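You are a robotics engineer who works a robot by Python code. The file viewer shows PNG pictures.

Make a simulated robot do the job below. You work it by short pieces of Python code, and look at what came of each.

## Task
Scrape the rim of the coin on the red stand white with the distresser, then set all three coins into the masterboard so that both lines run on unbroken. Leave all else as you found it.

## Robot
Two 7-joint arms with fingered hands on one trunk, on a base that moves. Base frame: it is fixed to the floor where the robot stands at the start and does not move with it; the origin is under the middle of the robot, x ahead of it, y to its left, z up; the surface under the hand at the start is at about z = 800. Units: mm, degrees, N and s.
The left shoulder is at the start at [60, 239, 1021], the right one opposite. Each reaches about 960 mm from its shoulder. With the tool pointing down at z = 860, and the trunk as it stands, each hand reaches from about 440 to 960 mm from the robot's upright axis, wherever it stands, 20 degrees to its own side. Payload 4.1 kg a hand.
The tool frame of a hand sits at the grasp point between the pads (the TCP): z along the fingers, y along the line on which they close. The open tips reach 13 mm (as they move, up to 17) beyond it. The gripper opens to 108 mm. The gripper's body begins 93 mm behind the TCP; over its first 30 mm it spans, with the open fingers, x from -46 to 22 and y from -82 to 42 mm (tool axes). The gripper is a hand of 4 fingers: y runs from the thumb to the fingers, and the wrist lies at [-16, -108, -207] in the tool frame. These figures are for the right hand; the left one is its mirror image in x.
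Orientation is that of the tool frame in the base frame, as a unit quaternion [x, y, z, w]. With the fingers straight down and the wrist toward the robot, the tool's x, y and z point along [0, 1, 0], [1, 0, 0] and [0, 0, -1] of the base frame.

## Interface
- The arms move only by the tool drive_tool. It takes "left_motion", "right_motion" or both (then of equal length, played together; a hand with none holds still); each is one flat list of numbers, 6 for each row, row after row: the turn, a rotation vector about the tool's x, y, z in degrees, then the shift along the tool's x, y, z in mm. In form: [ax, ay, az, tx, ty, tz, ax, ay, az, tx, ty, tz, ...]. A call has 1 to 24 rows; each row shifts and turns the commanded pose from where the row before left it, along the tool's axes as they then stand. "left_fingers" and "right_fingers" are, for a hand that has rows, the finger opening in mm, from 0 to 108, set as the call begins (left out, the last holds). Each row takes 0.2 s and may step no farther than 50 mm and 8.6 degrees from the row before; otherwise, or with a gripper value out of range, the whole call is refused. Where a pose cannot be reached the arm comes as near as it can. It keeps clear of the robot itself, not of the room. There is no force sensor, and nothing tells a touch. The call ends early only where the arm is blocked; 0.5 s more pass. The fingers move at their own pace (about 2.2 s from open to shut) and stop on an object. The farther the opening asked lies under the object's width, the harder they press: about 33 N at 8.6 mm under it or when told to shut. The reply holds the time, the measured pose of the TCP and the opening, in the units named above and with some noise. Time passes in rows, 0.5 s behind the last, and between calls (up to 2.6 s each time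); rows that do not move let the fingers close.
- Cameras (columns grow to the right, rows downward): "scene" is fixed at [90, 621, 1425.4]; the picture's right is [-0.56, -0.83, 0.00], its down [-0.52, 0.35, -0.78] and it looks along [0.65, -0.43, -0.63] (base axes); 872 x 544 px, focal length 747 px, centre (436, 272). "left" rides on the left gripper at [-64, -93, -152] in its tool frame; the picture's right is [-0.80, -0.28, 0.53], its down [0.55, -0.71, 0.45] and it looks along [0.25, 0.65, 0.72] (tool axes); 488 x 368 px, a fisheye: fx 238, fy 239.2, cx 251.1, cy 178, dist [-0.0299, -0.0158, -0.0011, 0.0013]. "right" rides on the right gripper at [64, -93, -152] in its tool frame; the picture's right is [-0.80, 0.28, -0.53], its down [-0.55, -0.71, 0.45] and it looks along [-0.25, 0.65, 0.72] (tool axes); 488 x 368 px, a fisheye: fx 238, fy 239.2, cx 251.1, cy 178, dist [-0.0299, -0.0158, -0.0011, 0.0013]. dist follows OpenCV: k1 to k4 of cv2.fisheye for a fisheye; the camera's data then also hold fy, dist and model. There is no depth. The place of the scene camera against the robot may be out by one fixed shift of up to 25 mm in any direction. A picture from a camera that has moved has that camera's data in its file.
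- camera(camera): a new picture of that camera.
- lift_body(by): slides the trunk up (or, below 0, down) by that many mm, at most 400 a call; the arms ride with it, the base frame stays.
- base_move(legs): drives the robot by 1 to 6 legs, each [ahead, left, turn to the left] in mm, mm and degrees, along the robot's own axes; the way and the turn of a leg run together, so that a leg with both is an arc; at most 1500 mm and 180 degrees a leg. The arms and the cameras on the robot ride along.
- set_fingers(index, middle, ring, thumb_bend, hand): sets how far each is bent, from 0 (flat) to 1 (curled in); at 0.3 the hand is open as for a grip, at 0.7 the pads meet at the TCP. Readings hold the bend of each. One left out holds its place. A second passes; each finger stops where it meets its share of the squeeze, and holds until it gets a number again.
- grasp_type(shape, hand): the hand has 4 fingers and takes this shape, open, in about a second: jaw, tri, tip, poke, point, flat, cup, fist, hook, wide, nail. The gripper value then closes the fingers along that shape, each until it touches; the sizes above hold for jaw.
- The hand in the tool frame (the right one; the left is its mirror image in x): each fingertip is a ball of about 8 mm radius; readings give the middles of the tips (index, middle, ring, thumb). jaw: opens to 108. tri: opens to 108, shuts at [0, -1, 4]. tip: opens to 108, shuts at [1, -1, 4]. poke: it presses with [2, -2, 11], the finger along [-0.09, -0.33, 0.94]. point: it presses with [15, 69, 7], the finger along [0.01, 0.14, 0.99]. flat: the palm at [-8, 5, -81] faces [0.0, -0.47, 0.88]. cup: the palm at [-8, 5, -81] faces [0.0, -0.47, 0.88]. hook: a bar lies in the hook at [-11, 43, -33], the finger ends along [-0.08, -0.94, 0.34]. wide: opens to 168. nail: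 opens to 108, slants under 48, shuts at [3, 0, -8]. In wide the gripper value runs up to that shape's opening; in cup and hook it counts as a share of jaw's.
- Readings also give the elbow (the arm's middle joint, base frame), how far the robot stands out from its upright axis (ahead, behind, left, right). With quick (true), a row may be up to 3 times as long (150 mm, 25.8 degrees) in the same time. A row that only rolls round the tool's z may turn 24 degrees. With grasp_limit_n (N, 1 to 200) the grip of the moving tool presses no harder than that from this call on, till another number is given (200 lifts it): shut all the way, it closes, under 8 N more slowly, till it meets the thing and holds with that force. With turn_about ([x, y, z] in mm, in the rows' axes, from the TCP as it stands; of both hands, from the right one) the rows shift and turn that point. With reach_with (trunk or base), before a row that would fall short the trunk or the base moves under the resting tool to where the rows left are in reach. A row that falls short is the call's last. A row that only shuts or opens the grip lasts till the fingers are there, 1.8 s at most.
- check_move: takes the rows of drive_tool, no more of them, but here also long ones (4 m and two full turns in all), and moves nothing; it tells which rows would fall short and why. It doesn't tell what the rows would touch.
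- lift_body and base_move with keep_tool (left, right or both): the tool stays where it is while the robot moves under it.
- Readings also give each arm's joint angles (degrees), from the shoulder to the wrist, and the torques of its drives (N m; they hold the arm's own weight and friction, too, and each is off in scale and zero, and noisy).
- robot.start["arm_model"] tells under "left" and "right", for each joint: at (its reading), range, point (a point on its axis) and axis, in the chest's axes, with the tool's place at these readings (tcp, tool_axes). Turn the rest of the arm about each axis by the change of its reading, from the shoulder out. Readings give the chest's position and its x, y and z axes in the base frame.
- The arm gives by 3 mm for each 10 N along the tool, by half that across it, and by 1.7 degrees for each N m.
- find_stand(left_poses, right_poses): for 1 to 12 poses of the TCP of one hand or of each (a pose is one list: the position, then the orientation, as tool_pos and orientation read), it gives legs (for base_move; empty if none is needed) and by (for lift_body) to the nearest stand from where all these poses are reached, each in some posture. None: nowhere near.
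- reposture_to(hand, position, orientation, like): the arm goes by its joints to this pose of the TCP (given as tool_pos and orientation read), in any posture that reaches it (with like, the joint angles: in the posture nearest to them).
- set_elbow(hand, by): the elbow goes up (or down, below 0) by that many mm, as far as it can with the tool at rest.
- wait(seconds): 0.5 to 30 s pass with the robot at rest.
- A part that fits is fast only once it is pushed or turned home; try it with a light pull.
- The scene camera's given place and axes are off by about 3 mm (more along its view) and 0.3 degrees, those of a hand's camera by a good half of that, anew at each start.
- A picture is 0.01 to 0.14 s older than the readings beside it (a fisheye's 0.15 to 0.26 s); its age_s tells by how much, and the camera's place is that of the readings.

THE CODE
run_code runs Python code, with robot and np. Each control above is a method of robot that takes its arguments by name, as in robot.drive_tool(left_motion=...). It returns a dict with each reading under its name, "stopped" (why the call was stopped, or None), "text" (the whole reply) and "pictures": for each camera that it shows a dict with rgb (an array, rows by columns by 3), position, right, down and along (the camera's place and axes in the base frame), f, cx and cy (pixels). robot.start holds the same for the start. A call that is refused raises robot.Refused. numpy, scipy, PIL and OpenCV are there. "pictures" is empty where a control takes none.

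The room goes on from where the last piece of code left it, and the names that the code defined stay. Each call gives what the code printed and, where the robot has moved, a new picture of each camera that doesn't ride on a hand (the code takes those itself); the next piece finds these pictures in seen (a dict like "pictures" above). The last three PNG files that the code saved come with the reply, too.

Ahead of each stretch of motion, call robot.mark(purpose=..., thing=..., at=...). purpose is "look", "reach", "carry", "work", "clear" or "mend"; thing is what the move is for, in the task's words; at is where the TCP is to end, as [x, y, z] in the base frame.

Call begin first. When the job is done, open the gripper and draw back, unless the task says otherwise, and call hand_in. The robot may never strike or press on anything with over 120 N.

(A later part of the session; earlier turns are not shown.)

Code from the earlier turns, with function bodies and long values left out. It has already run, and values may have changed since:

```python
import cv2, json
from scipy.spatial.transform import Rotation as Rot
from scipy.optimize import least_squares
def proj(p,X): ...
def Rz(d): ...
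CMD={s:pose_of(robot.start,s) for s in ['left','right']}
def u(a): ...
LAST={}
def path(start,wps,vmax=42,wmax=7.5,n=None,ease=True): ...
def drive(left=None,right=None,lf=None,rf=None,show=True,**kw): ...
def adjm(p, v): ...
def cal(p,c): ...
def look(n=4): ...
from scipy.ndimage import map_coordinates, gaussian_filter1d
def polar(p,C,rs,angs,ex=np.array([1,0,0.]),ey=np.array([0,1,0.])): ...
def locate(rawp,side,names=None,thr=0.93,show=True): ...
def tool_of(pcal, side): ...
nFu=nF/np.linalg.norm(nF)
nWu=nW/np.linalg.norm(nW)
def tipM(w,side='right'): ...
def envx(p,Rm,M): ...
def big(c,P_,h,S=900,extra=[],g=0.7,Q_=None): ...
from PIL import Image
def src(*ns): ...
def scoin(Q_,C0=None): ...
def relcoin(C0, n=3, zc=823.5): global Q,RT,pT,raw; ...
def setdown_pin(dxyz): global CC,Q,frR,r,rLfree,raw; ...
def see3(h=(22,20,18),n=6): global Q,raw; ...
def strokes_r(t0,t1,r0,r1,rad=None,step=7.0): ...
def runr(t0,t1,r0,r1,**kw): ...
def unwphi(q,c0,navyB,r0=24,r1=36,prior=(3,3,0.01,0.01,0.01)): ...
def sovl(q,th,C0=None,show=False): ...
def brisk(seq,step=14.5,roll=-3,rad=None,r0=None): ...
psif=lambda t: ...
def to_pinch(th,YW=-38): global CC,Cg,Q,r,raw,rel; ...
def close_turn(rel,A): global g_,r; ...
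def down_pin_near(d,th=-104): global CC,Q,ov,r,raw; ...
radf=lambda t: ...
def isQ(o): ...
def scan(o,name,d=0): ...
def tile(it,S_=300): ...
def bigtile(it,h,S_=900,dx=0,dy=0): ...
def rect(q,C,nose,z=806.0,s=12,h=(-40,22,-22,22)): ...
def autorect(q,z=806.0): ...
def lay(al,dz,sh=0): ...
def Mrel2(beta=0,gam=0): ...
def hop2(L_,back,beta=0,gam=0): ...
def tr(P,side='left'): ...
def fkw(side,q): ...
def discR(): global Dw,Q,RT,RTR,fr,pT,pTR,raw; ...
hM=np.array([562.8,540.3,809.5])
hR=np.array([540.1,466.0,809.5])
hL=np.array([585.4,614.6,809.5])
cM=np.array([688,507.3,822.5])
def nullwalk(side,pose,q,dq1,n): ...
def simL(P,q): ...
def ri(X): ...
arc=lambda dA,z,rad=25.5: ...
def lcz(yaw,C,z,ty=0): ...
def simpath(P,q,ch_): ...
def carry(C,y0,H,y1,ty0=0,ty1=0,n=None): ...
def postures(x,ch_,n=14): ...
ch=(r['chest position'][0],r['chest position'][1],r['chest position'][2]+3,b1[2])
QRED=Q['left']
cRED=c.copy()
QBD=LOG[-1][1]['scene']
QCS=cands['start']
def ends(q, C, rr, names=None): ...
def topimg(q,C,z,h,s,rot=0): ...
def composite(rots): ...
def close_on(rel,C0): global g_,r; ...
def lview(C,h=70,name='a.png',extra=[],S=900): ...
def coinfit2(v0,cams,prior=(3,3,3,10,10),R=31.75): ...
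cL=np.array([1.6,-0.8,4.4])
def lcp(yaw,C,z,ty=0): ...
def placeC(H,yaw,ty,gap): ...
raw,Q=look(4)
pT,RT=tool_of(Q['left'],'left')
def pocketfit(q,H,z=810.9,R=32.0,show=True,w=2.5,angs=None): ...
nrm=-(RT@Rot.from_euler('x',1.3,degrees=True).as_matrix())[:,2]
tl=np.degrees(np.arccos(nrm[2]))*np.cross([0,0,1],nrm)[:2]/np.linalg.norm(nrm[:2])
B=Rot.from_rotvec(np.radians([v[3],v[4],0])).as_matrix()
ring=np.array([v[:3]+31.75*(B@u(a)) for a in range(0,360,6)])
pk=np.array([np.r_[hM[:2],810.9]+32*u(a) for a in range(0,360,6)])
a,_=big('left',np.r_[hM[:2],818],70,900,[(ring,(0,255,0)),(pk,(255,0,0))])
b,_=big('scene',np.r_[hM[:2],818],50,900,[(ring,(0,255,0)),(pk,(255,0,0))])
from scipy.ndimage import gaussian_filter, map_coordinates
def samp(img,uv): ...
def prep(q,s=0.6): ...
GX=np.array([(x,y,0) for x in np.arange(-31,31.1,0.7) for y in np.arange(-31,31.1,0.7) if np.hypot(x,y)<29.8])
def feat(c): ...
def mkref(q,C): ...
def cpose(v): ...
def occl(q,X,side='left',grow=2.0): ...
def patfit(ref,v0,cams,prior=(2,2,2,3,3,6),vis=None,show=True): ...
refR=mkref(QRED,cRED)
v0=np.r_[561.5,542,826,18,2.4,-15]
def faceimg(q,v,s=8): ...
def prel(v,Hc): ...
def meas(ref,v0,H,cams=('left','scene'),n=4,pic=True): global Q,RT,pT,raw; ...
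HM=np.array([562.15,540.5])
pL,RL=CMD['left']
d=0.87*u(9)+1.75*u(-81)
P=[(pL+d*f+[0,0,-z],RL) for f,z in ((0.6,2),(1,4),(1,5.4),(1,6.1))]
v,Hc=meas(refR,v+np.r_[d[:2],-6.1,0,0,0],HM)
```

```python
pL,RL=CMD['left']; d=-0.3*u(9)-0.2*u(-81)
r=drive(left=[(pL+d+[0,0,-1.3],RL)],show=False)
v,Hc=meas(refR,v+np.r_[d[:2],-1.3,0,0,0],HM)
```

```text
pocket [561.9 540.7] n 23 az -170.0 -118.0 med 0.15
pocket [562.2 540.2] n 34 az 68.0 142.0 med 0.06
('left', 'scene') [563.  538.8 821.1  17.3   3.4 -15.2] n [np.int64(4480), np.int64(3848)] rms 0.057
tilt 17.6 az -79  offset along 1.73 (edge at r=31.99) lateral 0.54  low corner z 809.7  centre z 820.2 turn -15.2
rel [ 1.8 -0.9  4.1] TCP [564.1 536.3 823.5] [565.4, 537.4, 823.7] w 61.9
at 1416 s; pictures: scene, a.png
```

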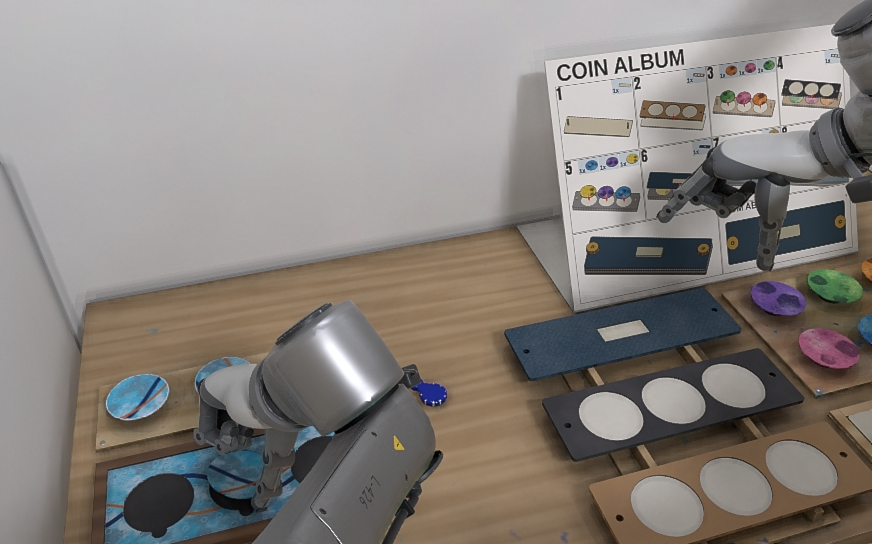

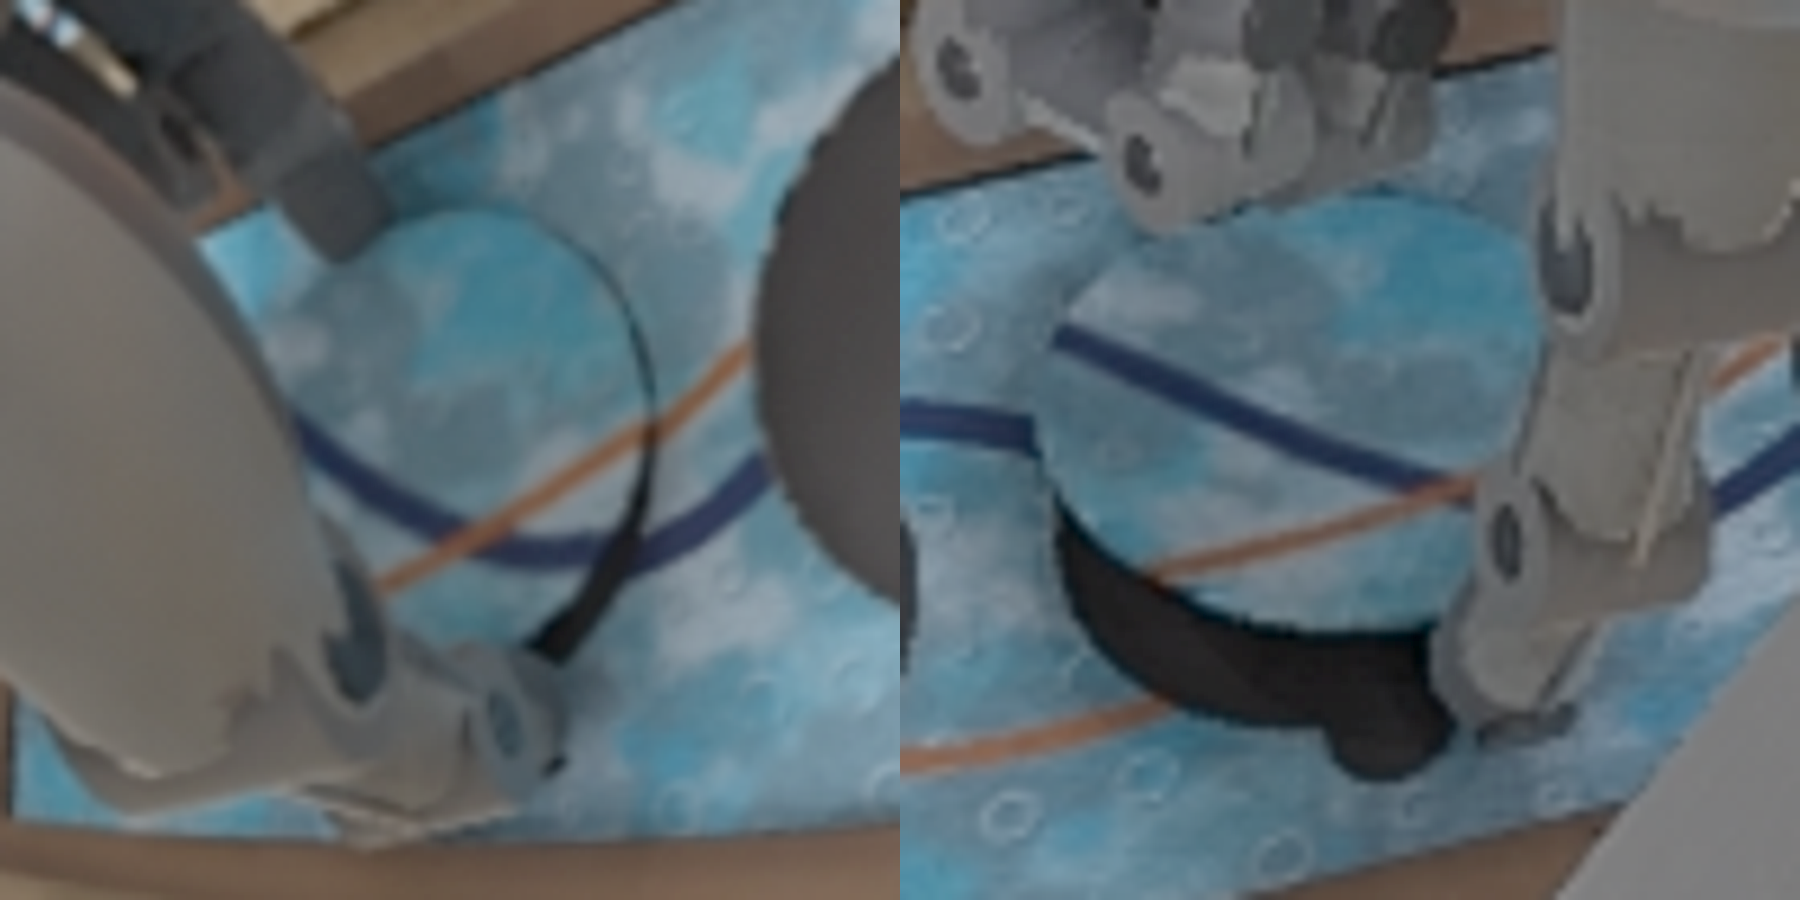

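```python
pL,RL=CMD['left']
robot.mark(purpose='clear',thing='coin from the red stand, in the middle pocket',at=(pL+[0,0,22]).round(1).tolist())
r=drive(left=[(pL+[0,0,z],RL) for z in (0.3,0.8,2,6,14,22)],lf=78,show=False)
v,Hc=meas(refR,np.r_[HM,811.2,0,0,-15],HM)
```

```text
pocket [565.2 538.2] n 4 az -124.0 128.0 med 0.09
pocket [561.9 540.3] n 16 az -176.0 112.0 med 0.27
('left', 'scene') [563.9 541.4 812.2   1.1  -1.6 -15.6] n [np.int64(5694), np.int64(4044)] rms 0.037
tilt 2.0 az -145  offset along -1.49 (edge at r=30.24) lateral -1.50  low corner z 809.3  centre z 811.3 turn -15.6
rel [-4.4 -0.9 30.4] TCP [564.8 536.2 841.5] [565.0, 538.2, 843.9] w 80.0
at 1418 s; pictures: scene, a.png
```

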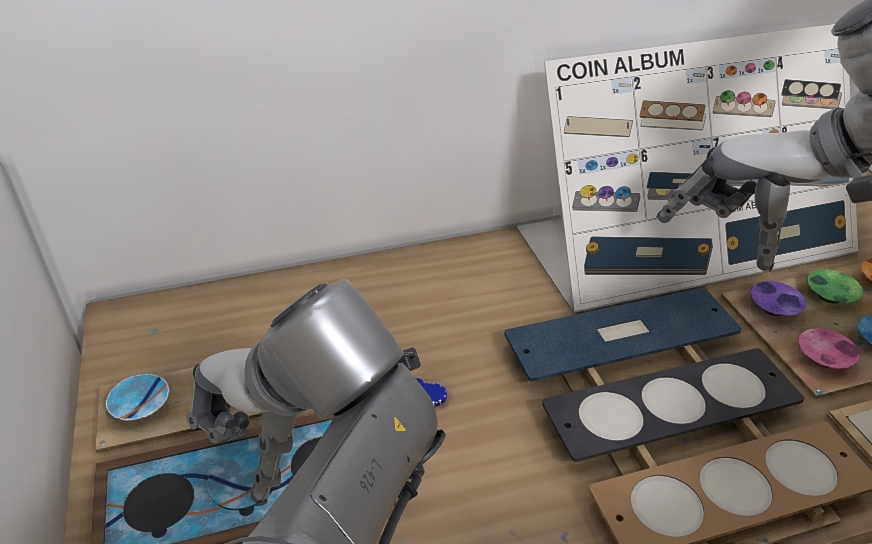

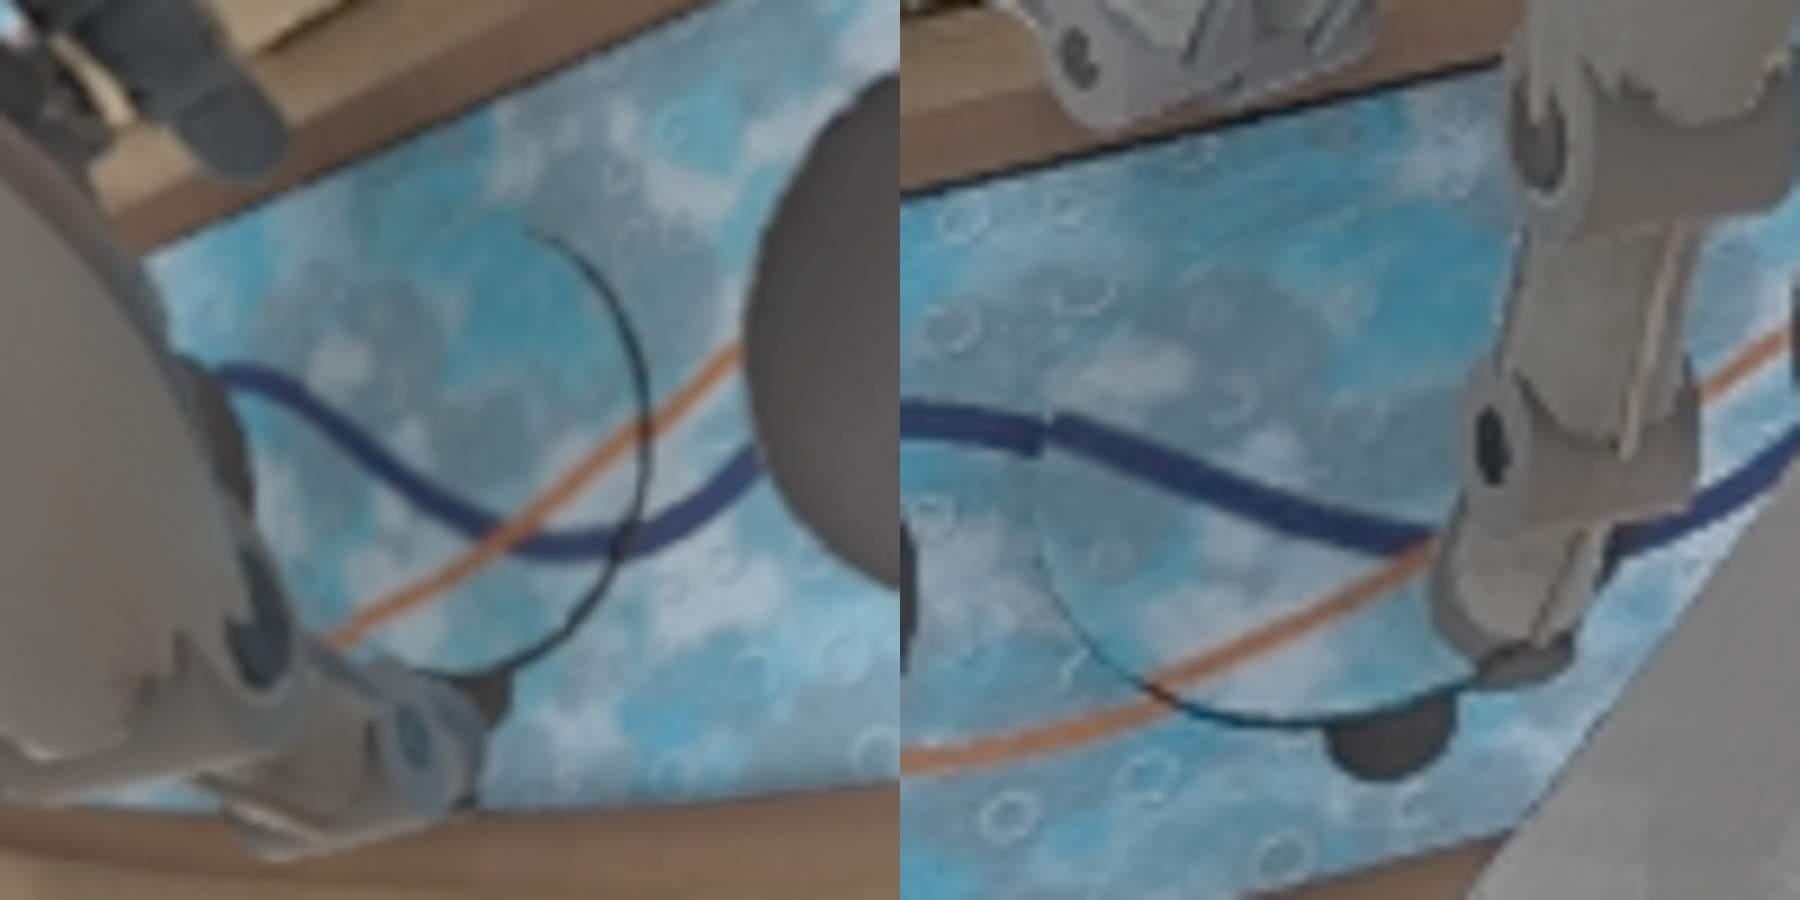

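```python
vRed=v.copy()
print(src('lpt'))
q0=np.array(LAST['r']['left_joint angles'],float); print(q0)
cL=np.array([1.7,-0.6,4.2])
for y0 in (105,95,115):
    P=path(CMD['left'],[lcp(30,[600,528],850,12),lcp(y0-15,[680,508],852,2),lcp(y0,cM,845)],vmax=30,wmax=7.8)
    s=simpath(P+[lcp(y0,cM,822.5)],q0,ch); print(y0,len(P),tr(P+[lcp(y0,cM,822.5)]),s)
    P2=[lcp(y0+(-129)*s_,cM+(hL-cM)*s_,838,18*s_) for s_ in np.linspace(0,1,19)]+[lcp(y0-129,hL,820,18)]
    print('   ',simpath(P2,s[-1],ch),envx(*P2[-1],tipM(76,'left')))
```

```text
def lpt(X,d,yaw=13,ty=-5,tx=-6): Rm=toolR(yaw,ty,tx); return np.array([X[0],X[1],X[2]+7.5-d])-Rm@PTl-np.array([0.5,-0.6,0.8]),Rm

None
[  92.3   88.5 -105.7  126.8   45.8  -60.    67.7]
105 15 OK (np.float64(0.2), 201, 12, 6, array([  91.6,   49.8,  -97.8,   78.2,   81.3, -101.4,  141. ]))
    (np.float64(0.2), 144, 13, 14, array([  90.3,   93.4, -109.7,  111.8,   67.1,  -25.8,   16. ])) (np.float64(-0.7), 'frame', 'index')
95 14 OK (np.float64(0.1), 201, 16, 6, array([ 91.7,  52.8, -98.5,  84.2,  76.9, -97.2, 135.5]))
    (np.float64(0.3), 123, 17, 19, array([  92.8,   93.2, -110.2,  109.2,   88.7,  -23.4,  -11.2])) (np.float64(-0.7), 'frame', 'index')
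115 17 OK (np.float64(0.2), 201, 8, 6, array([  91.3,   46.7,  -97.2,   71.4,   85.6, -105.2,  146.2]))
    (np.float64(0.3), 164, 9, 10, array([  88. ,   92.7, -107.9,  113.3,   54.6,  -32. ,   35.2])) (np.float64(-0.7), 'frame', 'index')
at 1418 s; pictures: scene
```

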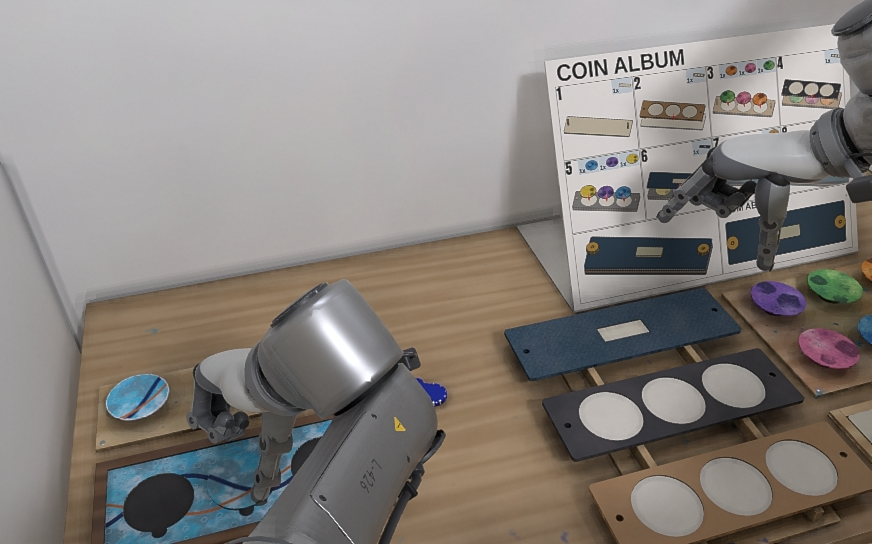

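```python
y0=105
P=path(CMD['left'],[lcp(30,[600,528],850,12),lcp(y0-15,[680,508],852,2),lcp(y0,cM,842),lcp(y0,cM,835)],vmax=30,wmax=7.8)
robot.mark(purpose='reach',thing='coin on the middle stand',at=lcp(y0,cM,822.5)[0].round(1).tolist())
assert tr(P)=='OK'
r=drive(left=P)
rel=relcoin(cM)
a,_=big('left',cM,90,900); b,_=big('scene',cM,90,900); Image.fromarray(np.hstack([a,b])).save('a.png')
```

```text
t 1421.5 stopped None chest [19.3, 49.8, 1015.7]
left [688.9 510.2 840.1] err [-0.6  2.   0.9] rot [0.1 0.3 0.2] w 80.0 tips [[-0.2, 46.7, 4.2], [9.5, -4.4, -50.7], [26.6, -7.6, -59.9], [4.9, -47.1, 3.7]] bend [0.41, 0.93, 0.95, 0.4] 
   q [94.2, 50.8, -98.6, 79.6, 83.0, -102.5, 141.2] tau [26.52, 7.48, 9.18, -2.43, -1.42, -0.63, 0.12]
coin [688.2 507.9 823.5] in left [ 0.8 -0.3 18.5] free z [ 0.6 -1.2 17.2] TCP cam [689.1 508.  841. ] read [688.9 510.2 840.1] tips [-0.2, 46.7, 4.2] [4.9, -47.1, 3.7] w 80.0
at 1422 s; pictures: scene, a.png
```

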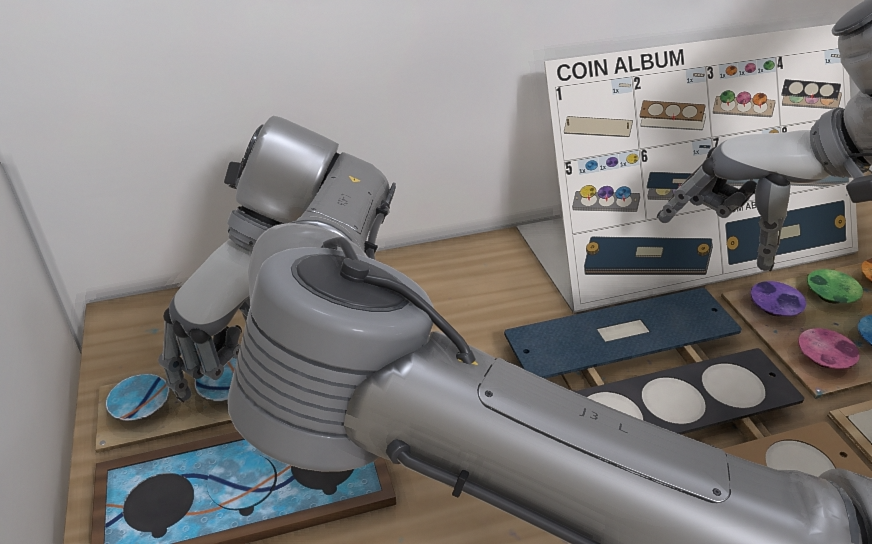

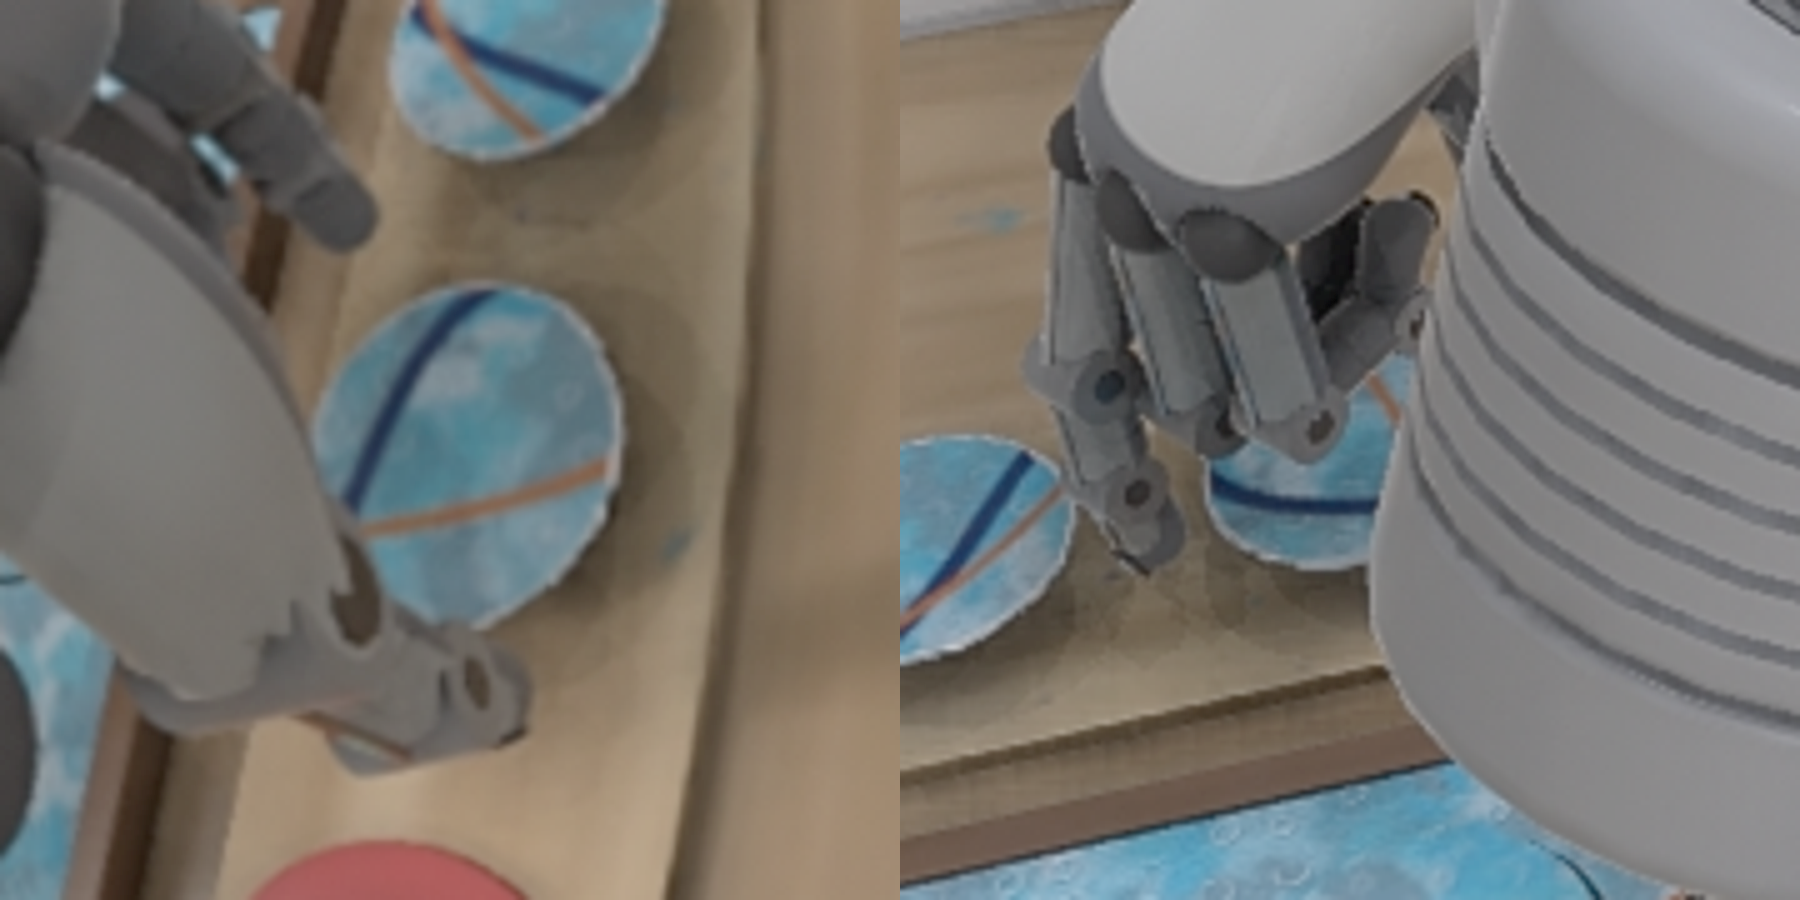

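```python
cM=np.array([688.1,507.7,822.5]); refM=mkref(QCS,cM)
pL,RL=CMD['left']; d=RL@(np.array(rel)-[1.6,-0.6,4.4])
P=[(pL+d*f,RL) for f in (0.2,0.5,0.8,0.95,1)]
r=drive(left=P,lf=73,grasp_limit_n=3,show=False); rel=relcoin(cM,4)
v=patfit(refM,np.r_[cM[:2],823.5,0,0,0],('left',),prior=(3,3,0.01,0.01,0.01,3))
```

```text
coin [688.2 508.  823.5] in left [2.1 0.3 3. ] free z [ 1.9 -0.2  2.2] TCP cam [690.3 508.1 825.4] read [690.  509.1 825.6] tips [-0.3, 44.3, 4.1] [5.0, -43.8, 3.6] w 74.2
('left',) [688.3 508.3 823.5   0.    0.    0.2] n [np.int64(4679)] rms 0.081
at 1423 s; pictures: scene
```

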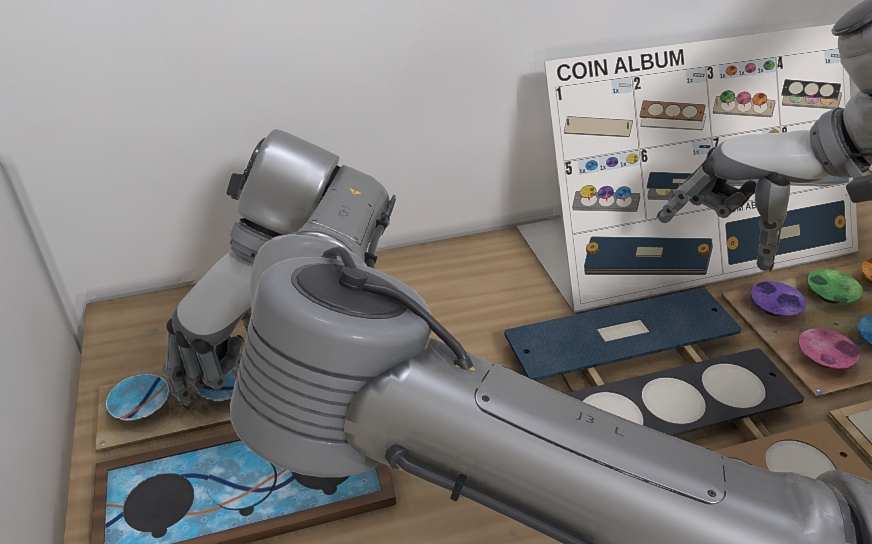

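```python
pL,RL=CMD['left']; g_=(pL+RL@(np.array(rel)-[1.7,-0.4,4.3]),RL)
r=drive(left=[g_],show=False); rel=relcoin(cM,4)
if 3.7<rel[2]<4.9 and abs(rel[0]-1.8)<0.9:
    r=drive(left=[g_]*6,lf=55,grasp_limit_n=3,show=False); rel=relcoin(cM,3)
    a,_=big('left',cM,70,900); b,_=big('scene',cM,60,900); Image.fromarray(np.hstack([a,b])).save('a.png')
```

```text
coin [687.9 507.8 823.5] in left [ 1.7 -0.1  3.9] free z [ 1.6 -0.4  3.4] TCP cam [689.5 508.2 826.4] read [689.8 510.1 828.7] tips [-0.3, 44.3, 4.1] [5.0, -43.8, 3.6] w 74.2
coin [688.  508.8 823.5] in left [1.2 0.7 4.7] free z [1.1 0.3 4.2] TCP cam [689.4 508.4 827.2] read [689.8 510.  828.8] tips [-0.2, 38.2, 5.2] [4.1, -40.1, 3.2] w 64.0
at 1425 s; pictures: scene, a.png
```

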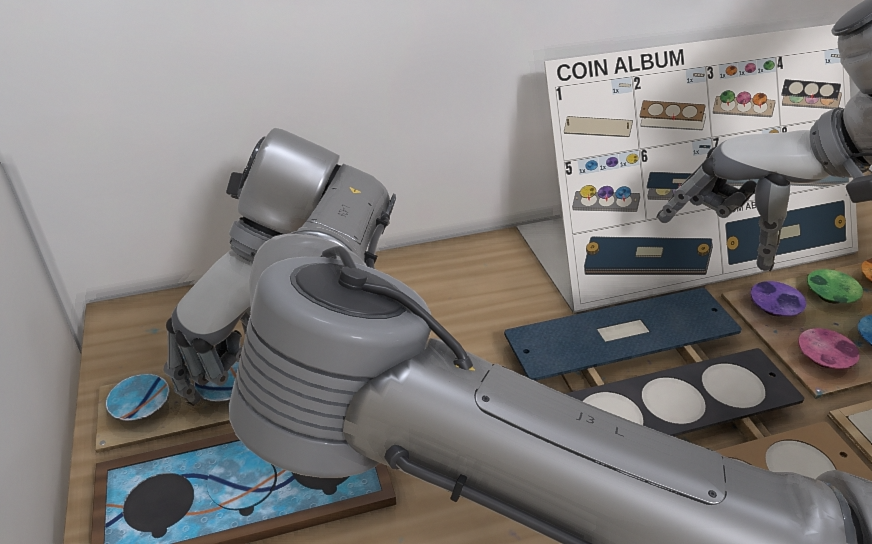

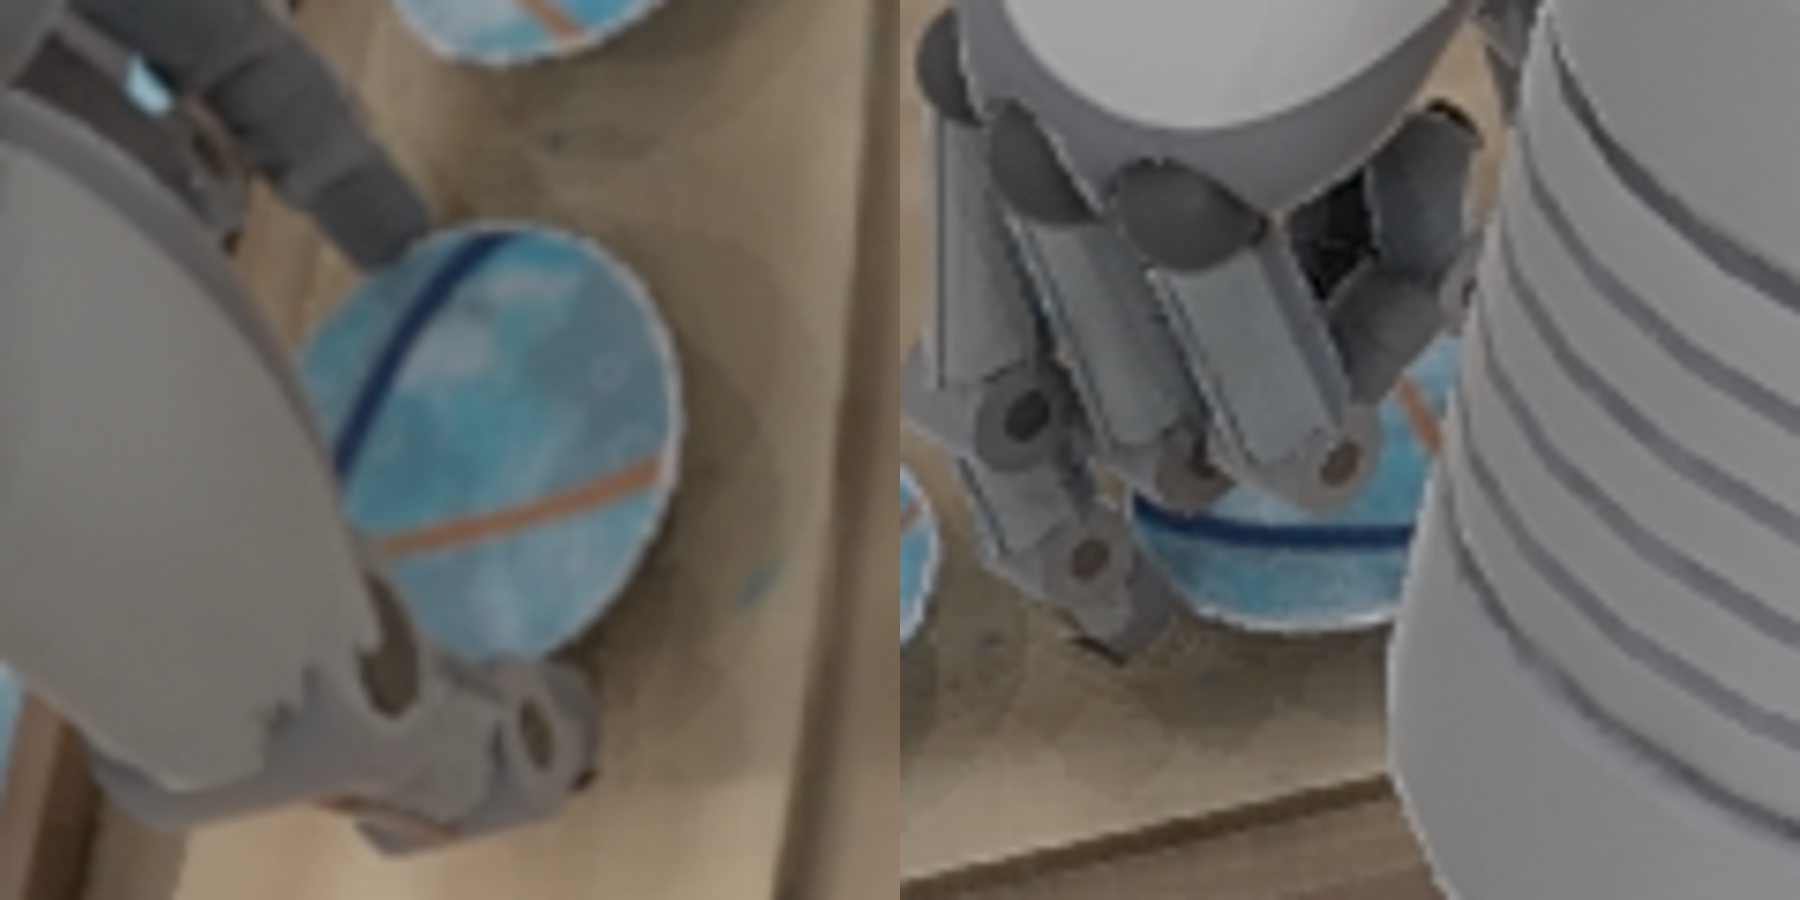

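```python
cL=np.array([1.4,0.0,4.5]); pL,RL=CMD['left']; Cc0=pL+RL@cL; y0=105; YW=y0-129.0
HL=np.array([584.8,614.5]); Ht=placeC(HL,YW,18,1.8)
robot.mark(purpose='carry',thing='coin from the middle stand, into the left pocket of the masterboard',at=lcp(YW,Ht,820,18)[0].round(1).tolist())
r=drive(left=[(pL+[0,0,z],RL) for z in (0,0.3,1.5,3.5,7)],show=False); print(r['left_gripper_width'],r['left_fingertips'])
raw,Q=look(3); Q['left']=locate(raw['left'],'left',show=False); pT,RT=tool_of(Q['left'],'left')
v=patfit(refM,np.r_[cM[:2],830.5,0,0,0],('left',),prior=(3,3,4,3,3,3)); print('rel',((v[:3]-cpose(v)[:,2]-pT)@RT).round(1),pT.round(1))
a,_=big('left',cM+[0,0,7],70,900); b,_=big('scene',cM,60,900); Image.fromarray(np.hstack([a,b])).save('a.png')
```

```text
64.0 [[-0.2, 38.2, 5.2], [8.6, -4.4, -57.9], [27.3, -5.9, -65.9], [4.1, -40.1, 3.2]]
('left',) [687.4 511.4 826.7   2.7   1.3  -0.5] n [np.int64(4723)] rms 0.07
rel [2.1 2.9 8. ] [690.3 509.  833.6]
at 1427 s; pictures: scene, a.png
```

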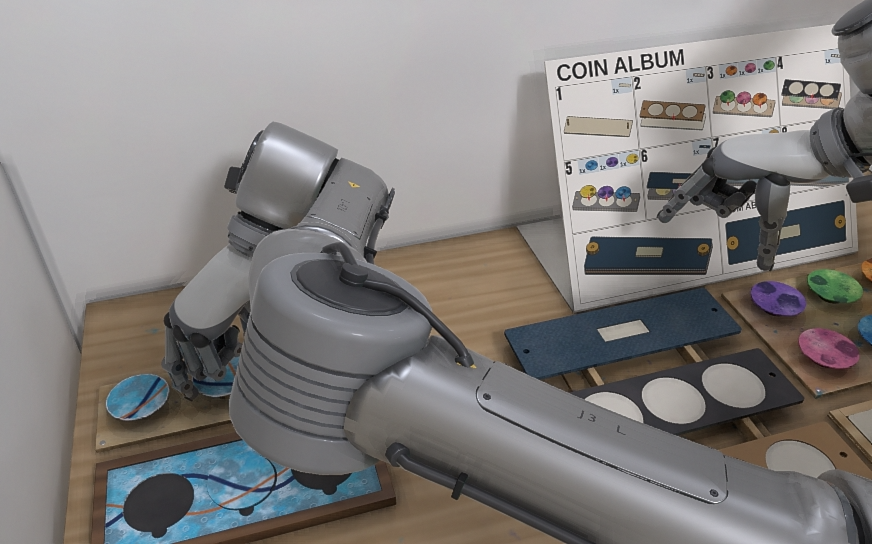

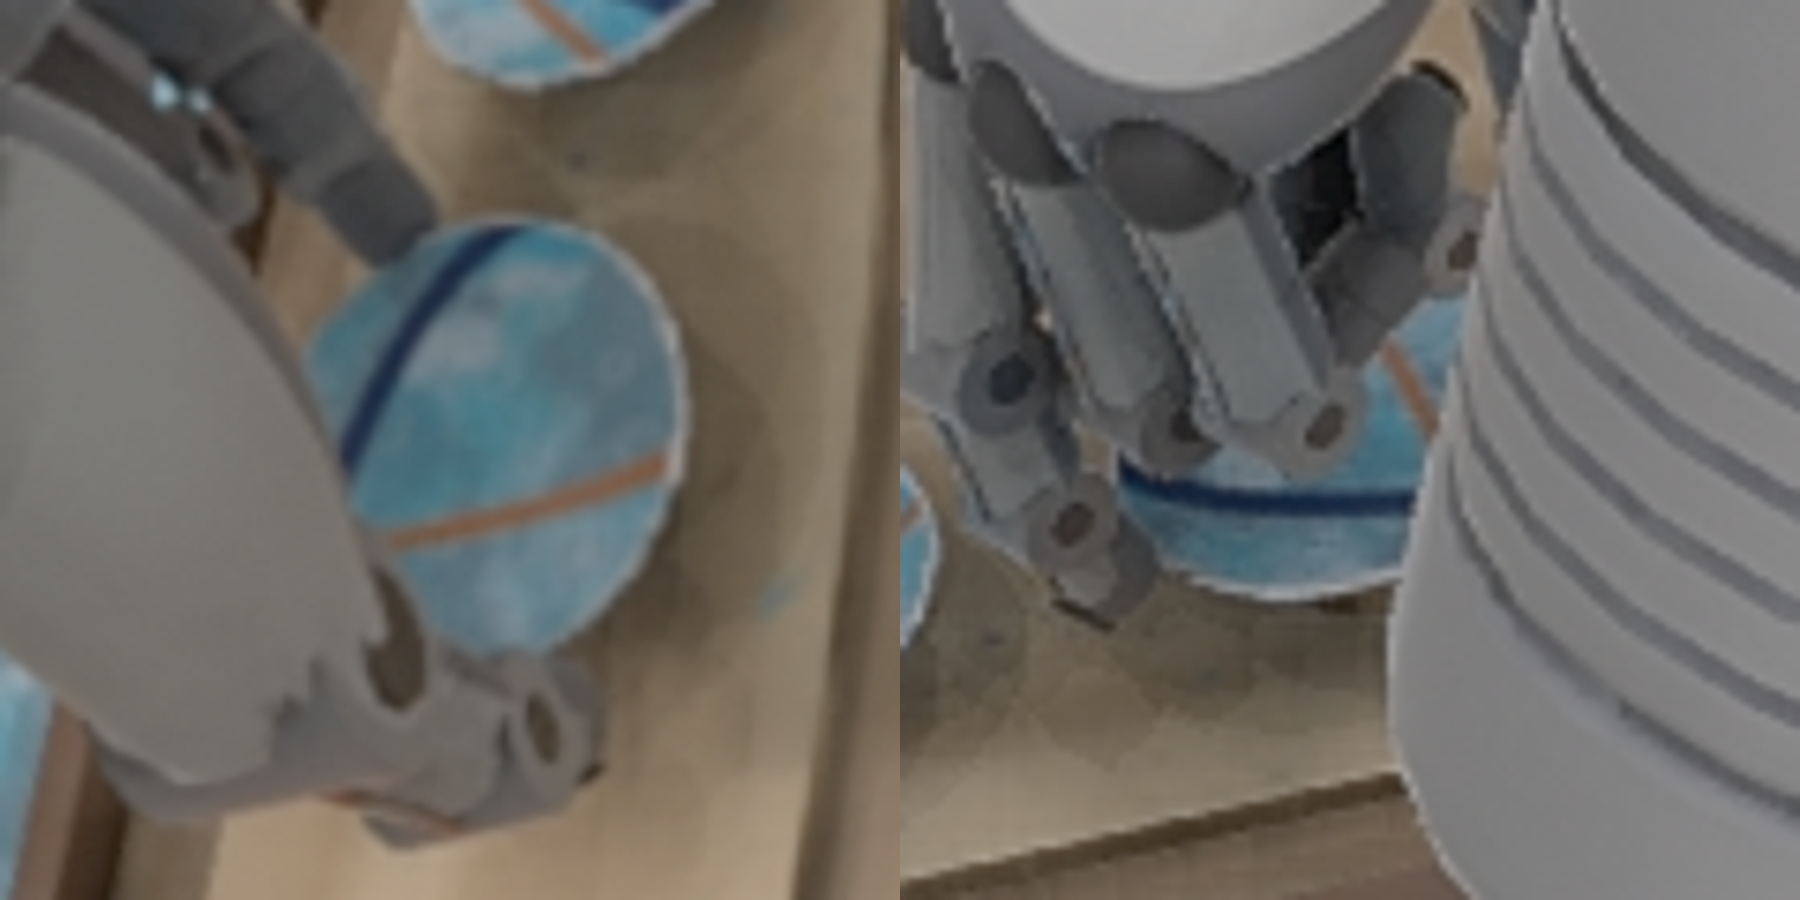

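```python
P=path(CMD['left'],[lcp(y0-8,Cc0+[-4,3,0],838,0.5),lcp(y0-65,[632,558],840,8),lcp(YW+6,Ht+[4,-4],835,17),lcp(YW,Ht,826,18)],vmax=18,wmax=7.0)
print(len(P),tr(P),simpath(P,np.array(r['left_joint angles'],float),ch))
assert tr(P)=='OK'
r=drive(left=P)
raw,Q=look(1); Q['left']=locate(raw['left'],'left'); pT,RT=tool_of(Q['left'],'left')
def vpred(rot):
    nrm=-(RT@Rot.from_euler('x',1.3,degrees=True).as_matrix())[:,2]; tl=np.degrees(np.arccos(nrm[2]))*np.cross([0,0,1],nrm)[:2]/np.linalg.norm(nrm[:2]); return np.r_[pT+RT@cL+nrm,tl,rot]
print(vpred(-129))
v,Hc=meas(refM,vpred(-129),HL)
```

```text
21 OK (np.float64(0.2), 145, 14, 11, array([  92.7,   93.7, -111.8,  112.1,   68. ,  -25.9,   15.6]))
t 1431.1 stopped None chest [18.0, 50.9, 1018.4]
left [583.1 612.5 827.9] err [-0.5  0.4 -1.9] rot [-0.1 -0.2 -0.1] w 63.7 tips [[-1.1, 37.2, 5.4], [8.6, -4.4, -57.9], [27.3, -5.9, -65.9], [4.1, -40.1, 3.2]] bend [0.47, 0.97, 0.99, 0.44] 
   q [92.6, 94.6, -110.4, 113.3, 67.4, -27.0, 16.1] tau [16.21, 3.72, 11.91, -2.3, -0.82, 0.47, 0.13]
left n 4 rms 0.37 corr [-0.9 -5.3  0.9 -0.3 -0.  -0.6]
[ 587.6  612.4  827.9   16.2   -7.2 -129. ]
pocket [586.1 613.4] n 45 az -176.0 -80.0 med 0.14
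pocket [584.9 614.5] n 38 az -176.0 126.0 med 0.1
('left', 'scene') [ 589.6  612.1  825.8   14.9   -8.9 -130.2] n [np.int64(4765), np.int64(0)] rms 0.061
tilt 17.4 az -121  offset along -0.53 (edge at r=29.77) lateral 4.45  low corner z 814.6  centre z 824.9 turn -130.2
rel [1.3 2.  6.7] TCP [586.5 610.3 830.8] [583.1, 612.5, 827.9] w 63.7
at 1431 s; pictures: scene, a.png
```

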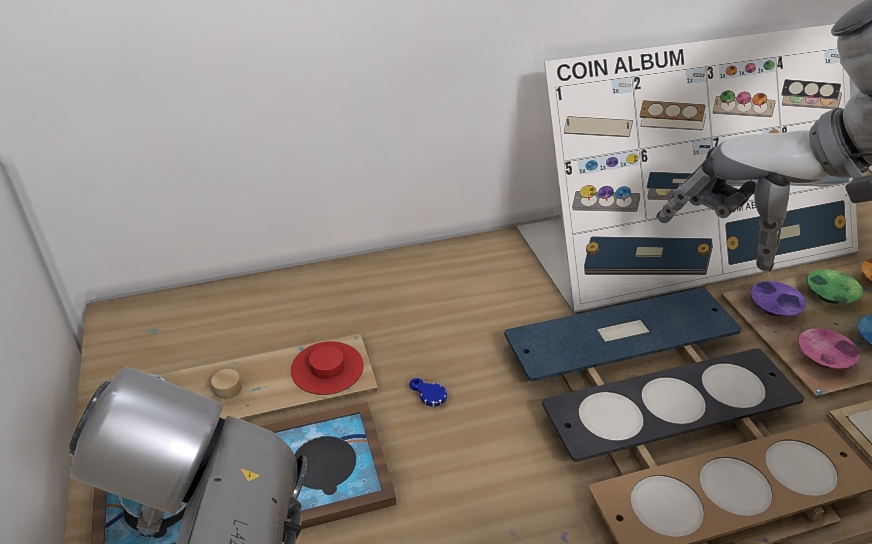

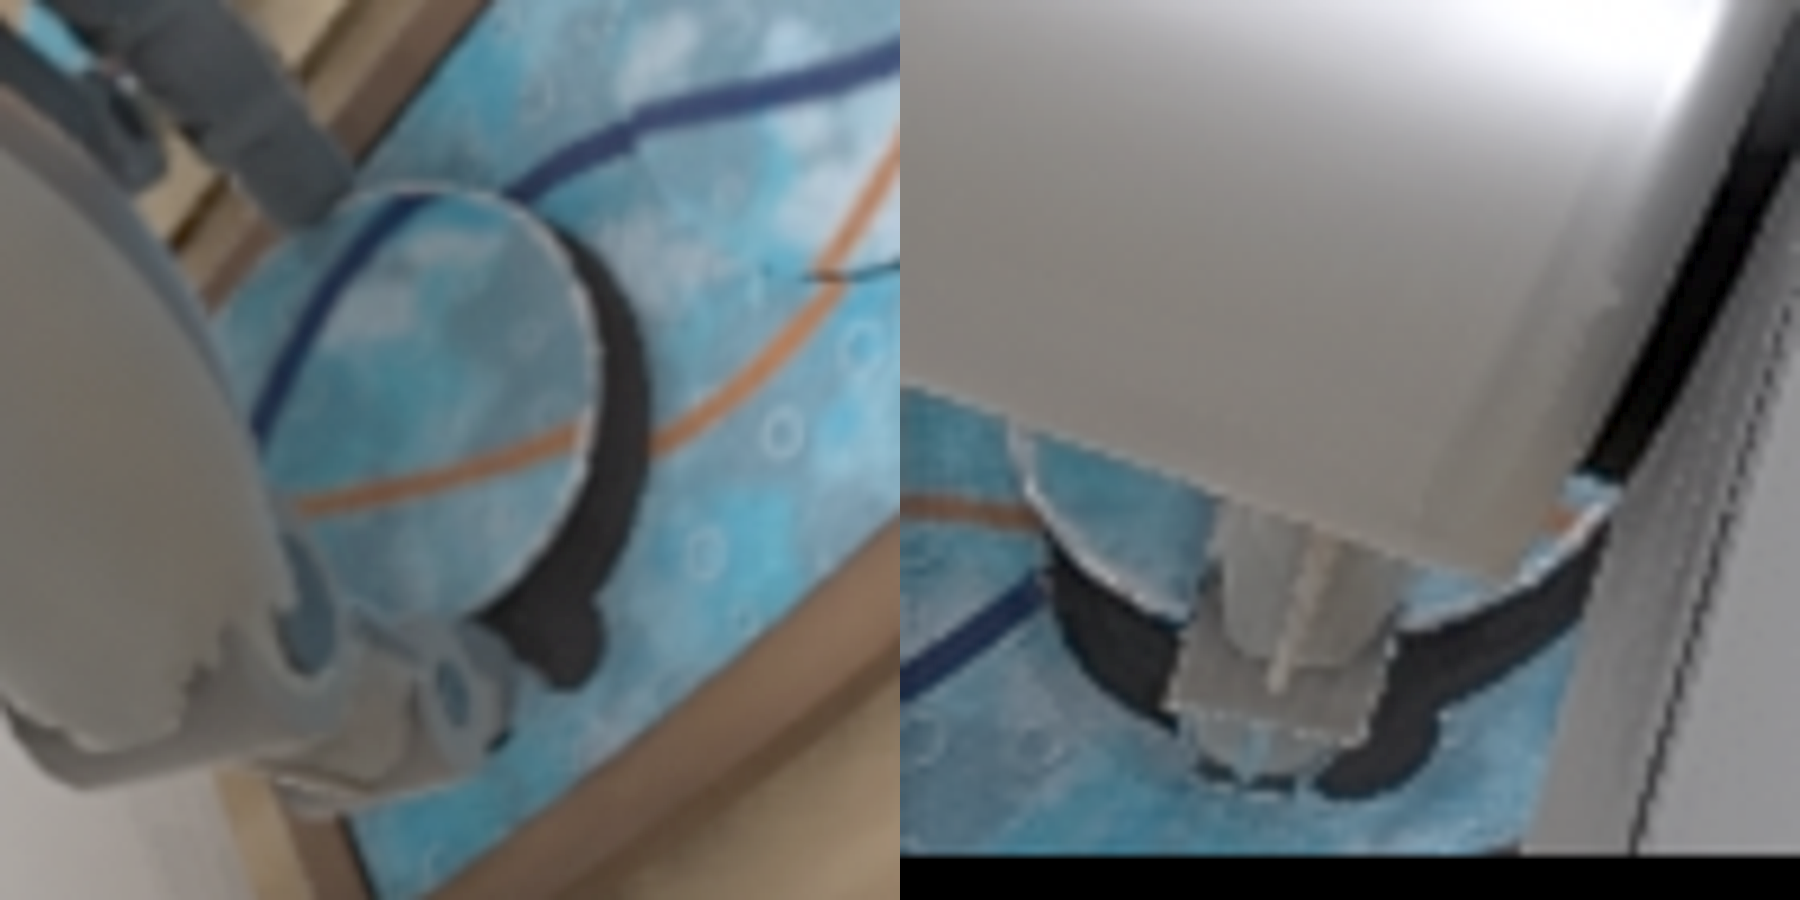

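```python
HR=np.array([539.5,465.95]); HL=np.array([584.85,614.5]); HS=[HR,HM,HL]
BG=np.array([np.r_[HM+a*nWu[:2]+b*nFu[:2],810.9] for a in np.arange(-122,122.1,0.9) for b in np.arange(-46,46.1,0.9)])
def offp(X,m):
    ok=np.ones(len(X),bool)
    for H in HS: ok&=(np.linalg.norm(X[:,:2]-H,axis=1)>32+m)&(np.linalg.norm(X[:,:2]-H-33*u(163)[:2],axis=1)>10+m)
    return ok
BG=BG[offp(BG,3.5)]; refB=feat(samp(prep(QBD,0.5),proj(QBD,BG+[-0.45,0,0]))); 
uvB=proj(QBD,BG); okB=(uvB[:,1]<541)
def locb(rawp,held=True,show=True,rad=110):
    p=cal(rawp,'left'); I=prep(p,0.5); global pT,RT
    x=np.zeros(6)
    for it in range(3):
        q=adjm(p,x); pT,RT=tool_of(q,'left'); uv=proj(q,BG)
        m=okB&(np.hypot(uv[:,0]-251,uv[:,1]-178)<215)&(uv[:,1]>4)&(uv[:,1]<363)&(uv[:,0]<483)&(np.linalg.norm(BG[:,:2]-pT[:2],axis=1)<rad+40); idx=np.nonzero(m)[0]
        idx=idx[~occl(q,BG[idx],grow=6)]
        if held:
            C_=pT+RT@cL; n=RT[:,2]; d=BG[idx]-q['position']; t=((C_-q['position'])@n)/(d@n); idx=idx[np.linalg.norm(q['position']+t[:,None]*d-C_,axis=1)>37]
        X=BG[idx]; xy=(X[:,:2]-X[:,:2].mean(0))/50; A=np.c_[np.ones(len(X)),xy,xy**2,xy[:,0]*xy[:,1],xy**3]; Ps=[np.linalg.qr(np.c_[A,refB[idx,k]])[0] for k in range(2)]
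        Ii=prep(p,1.5) if it==0 else I
        def res(x):
            f=feat(samp(Ii,proj(adjm(p,x),X))); return np.r_[np.concatenate([(f[:,k]-Ps[k]@(Ps[k].T@f[:,k]))/0.06/4 for k in range(2)]),x[:3]/1.5,x[3:]/0.25]
        hs=np.array([.15,.15,.15,.04,.04,.04])
        s=least_squares(res,x,loss='soft_l1',f_scale=0.4,jac=lambda v:np.array([(res(v+e*h)-res(v-e*h))/(2*h) for e,h in zip(np.eye(6),hs)]).T,max_nfev=25); x=s.x
    q=adjm(p,x); pT,RT=tool_of(q,'left')
    if show: print('locb n',len(idx),'corr',x.round(2),'rms',(np.sqrt(np.mean(s.fun[:-6]**2))*0.24).round(3),'TCP',pT.round(1))
    return q
Q['left']=locb(raw['left']); pk=pocketfit(Q['left'],HL)
cL=np.array([1.3,0.5,4.6]); v0=vpred(-129); print(v0.round(1))
v=patfit(refM,v0,('left',),prior=(1,1,0.05,1,1,3)); prel(v,pk); print('rel',((v[:3]-cpose(v)[:,2]-pT)@RT).round(1))
def showfit(v,H,name='a.png'):
    B=cpose(v); ring=np.array([v[:3]+31.75*(B@u(a)) for a in range(0,360,6)]); pk_=np.array([np.r_[H[:2],810.9]+32*u(a) for a in range(0,360,6)])
    a,_=big('left',np.r_[H[:2],815],70,900,[(ring,(0,255,0)),(pk_,(255,0,0))]); b,_=big('scene',np.r_[H[:2],815],50,900,[(ring,(0,255,0)),(pk_,(255,0,0))]); Image.fromarray(np.hstack([a,b])).save(name)
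showfit(v,HL)
```

```text
locb n 6940 corr [-1.  -8.2 -1.1 -1.5 -0.3 -0.8] rms 0.038 TCP [584.4 610.9 832.7]
pocket [585.4 614.6] n 46 az -176.0 -78.0 med 0.1
[ 585.8  612.8  829.7   16.8   -6.7 -129. ]
('left',) [ 585.6  612.   829.7   16.    -7.  -128.8] n [np.int64(4742)] rms 0.061
tilt 17.5 az -113  offset along 2.38 (edge at r=32.67) lateral 1.21  low corner z 818.4  centre z 828.8 turn -128.8
rel [0.4 0.6 4.4]
at 1431 s; pictures: a.png
```

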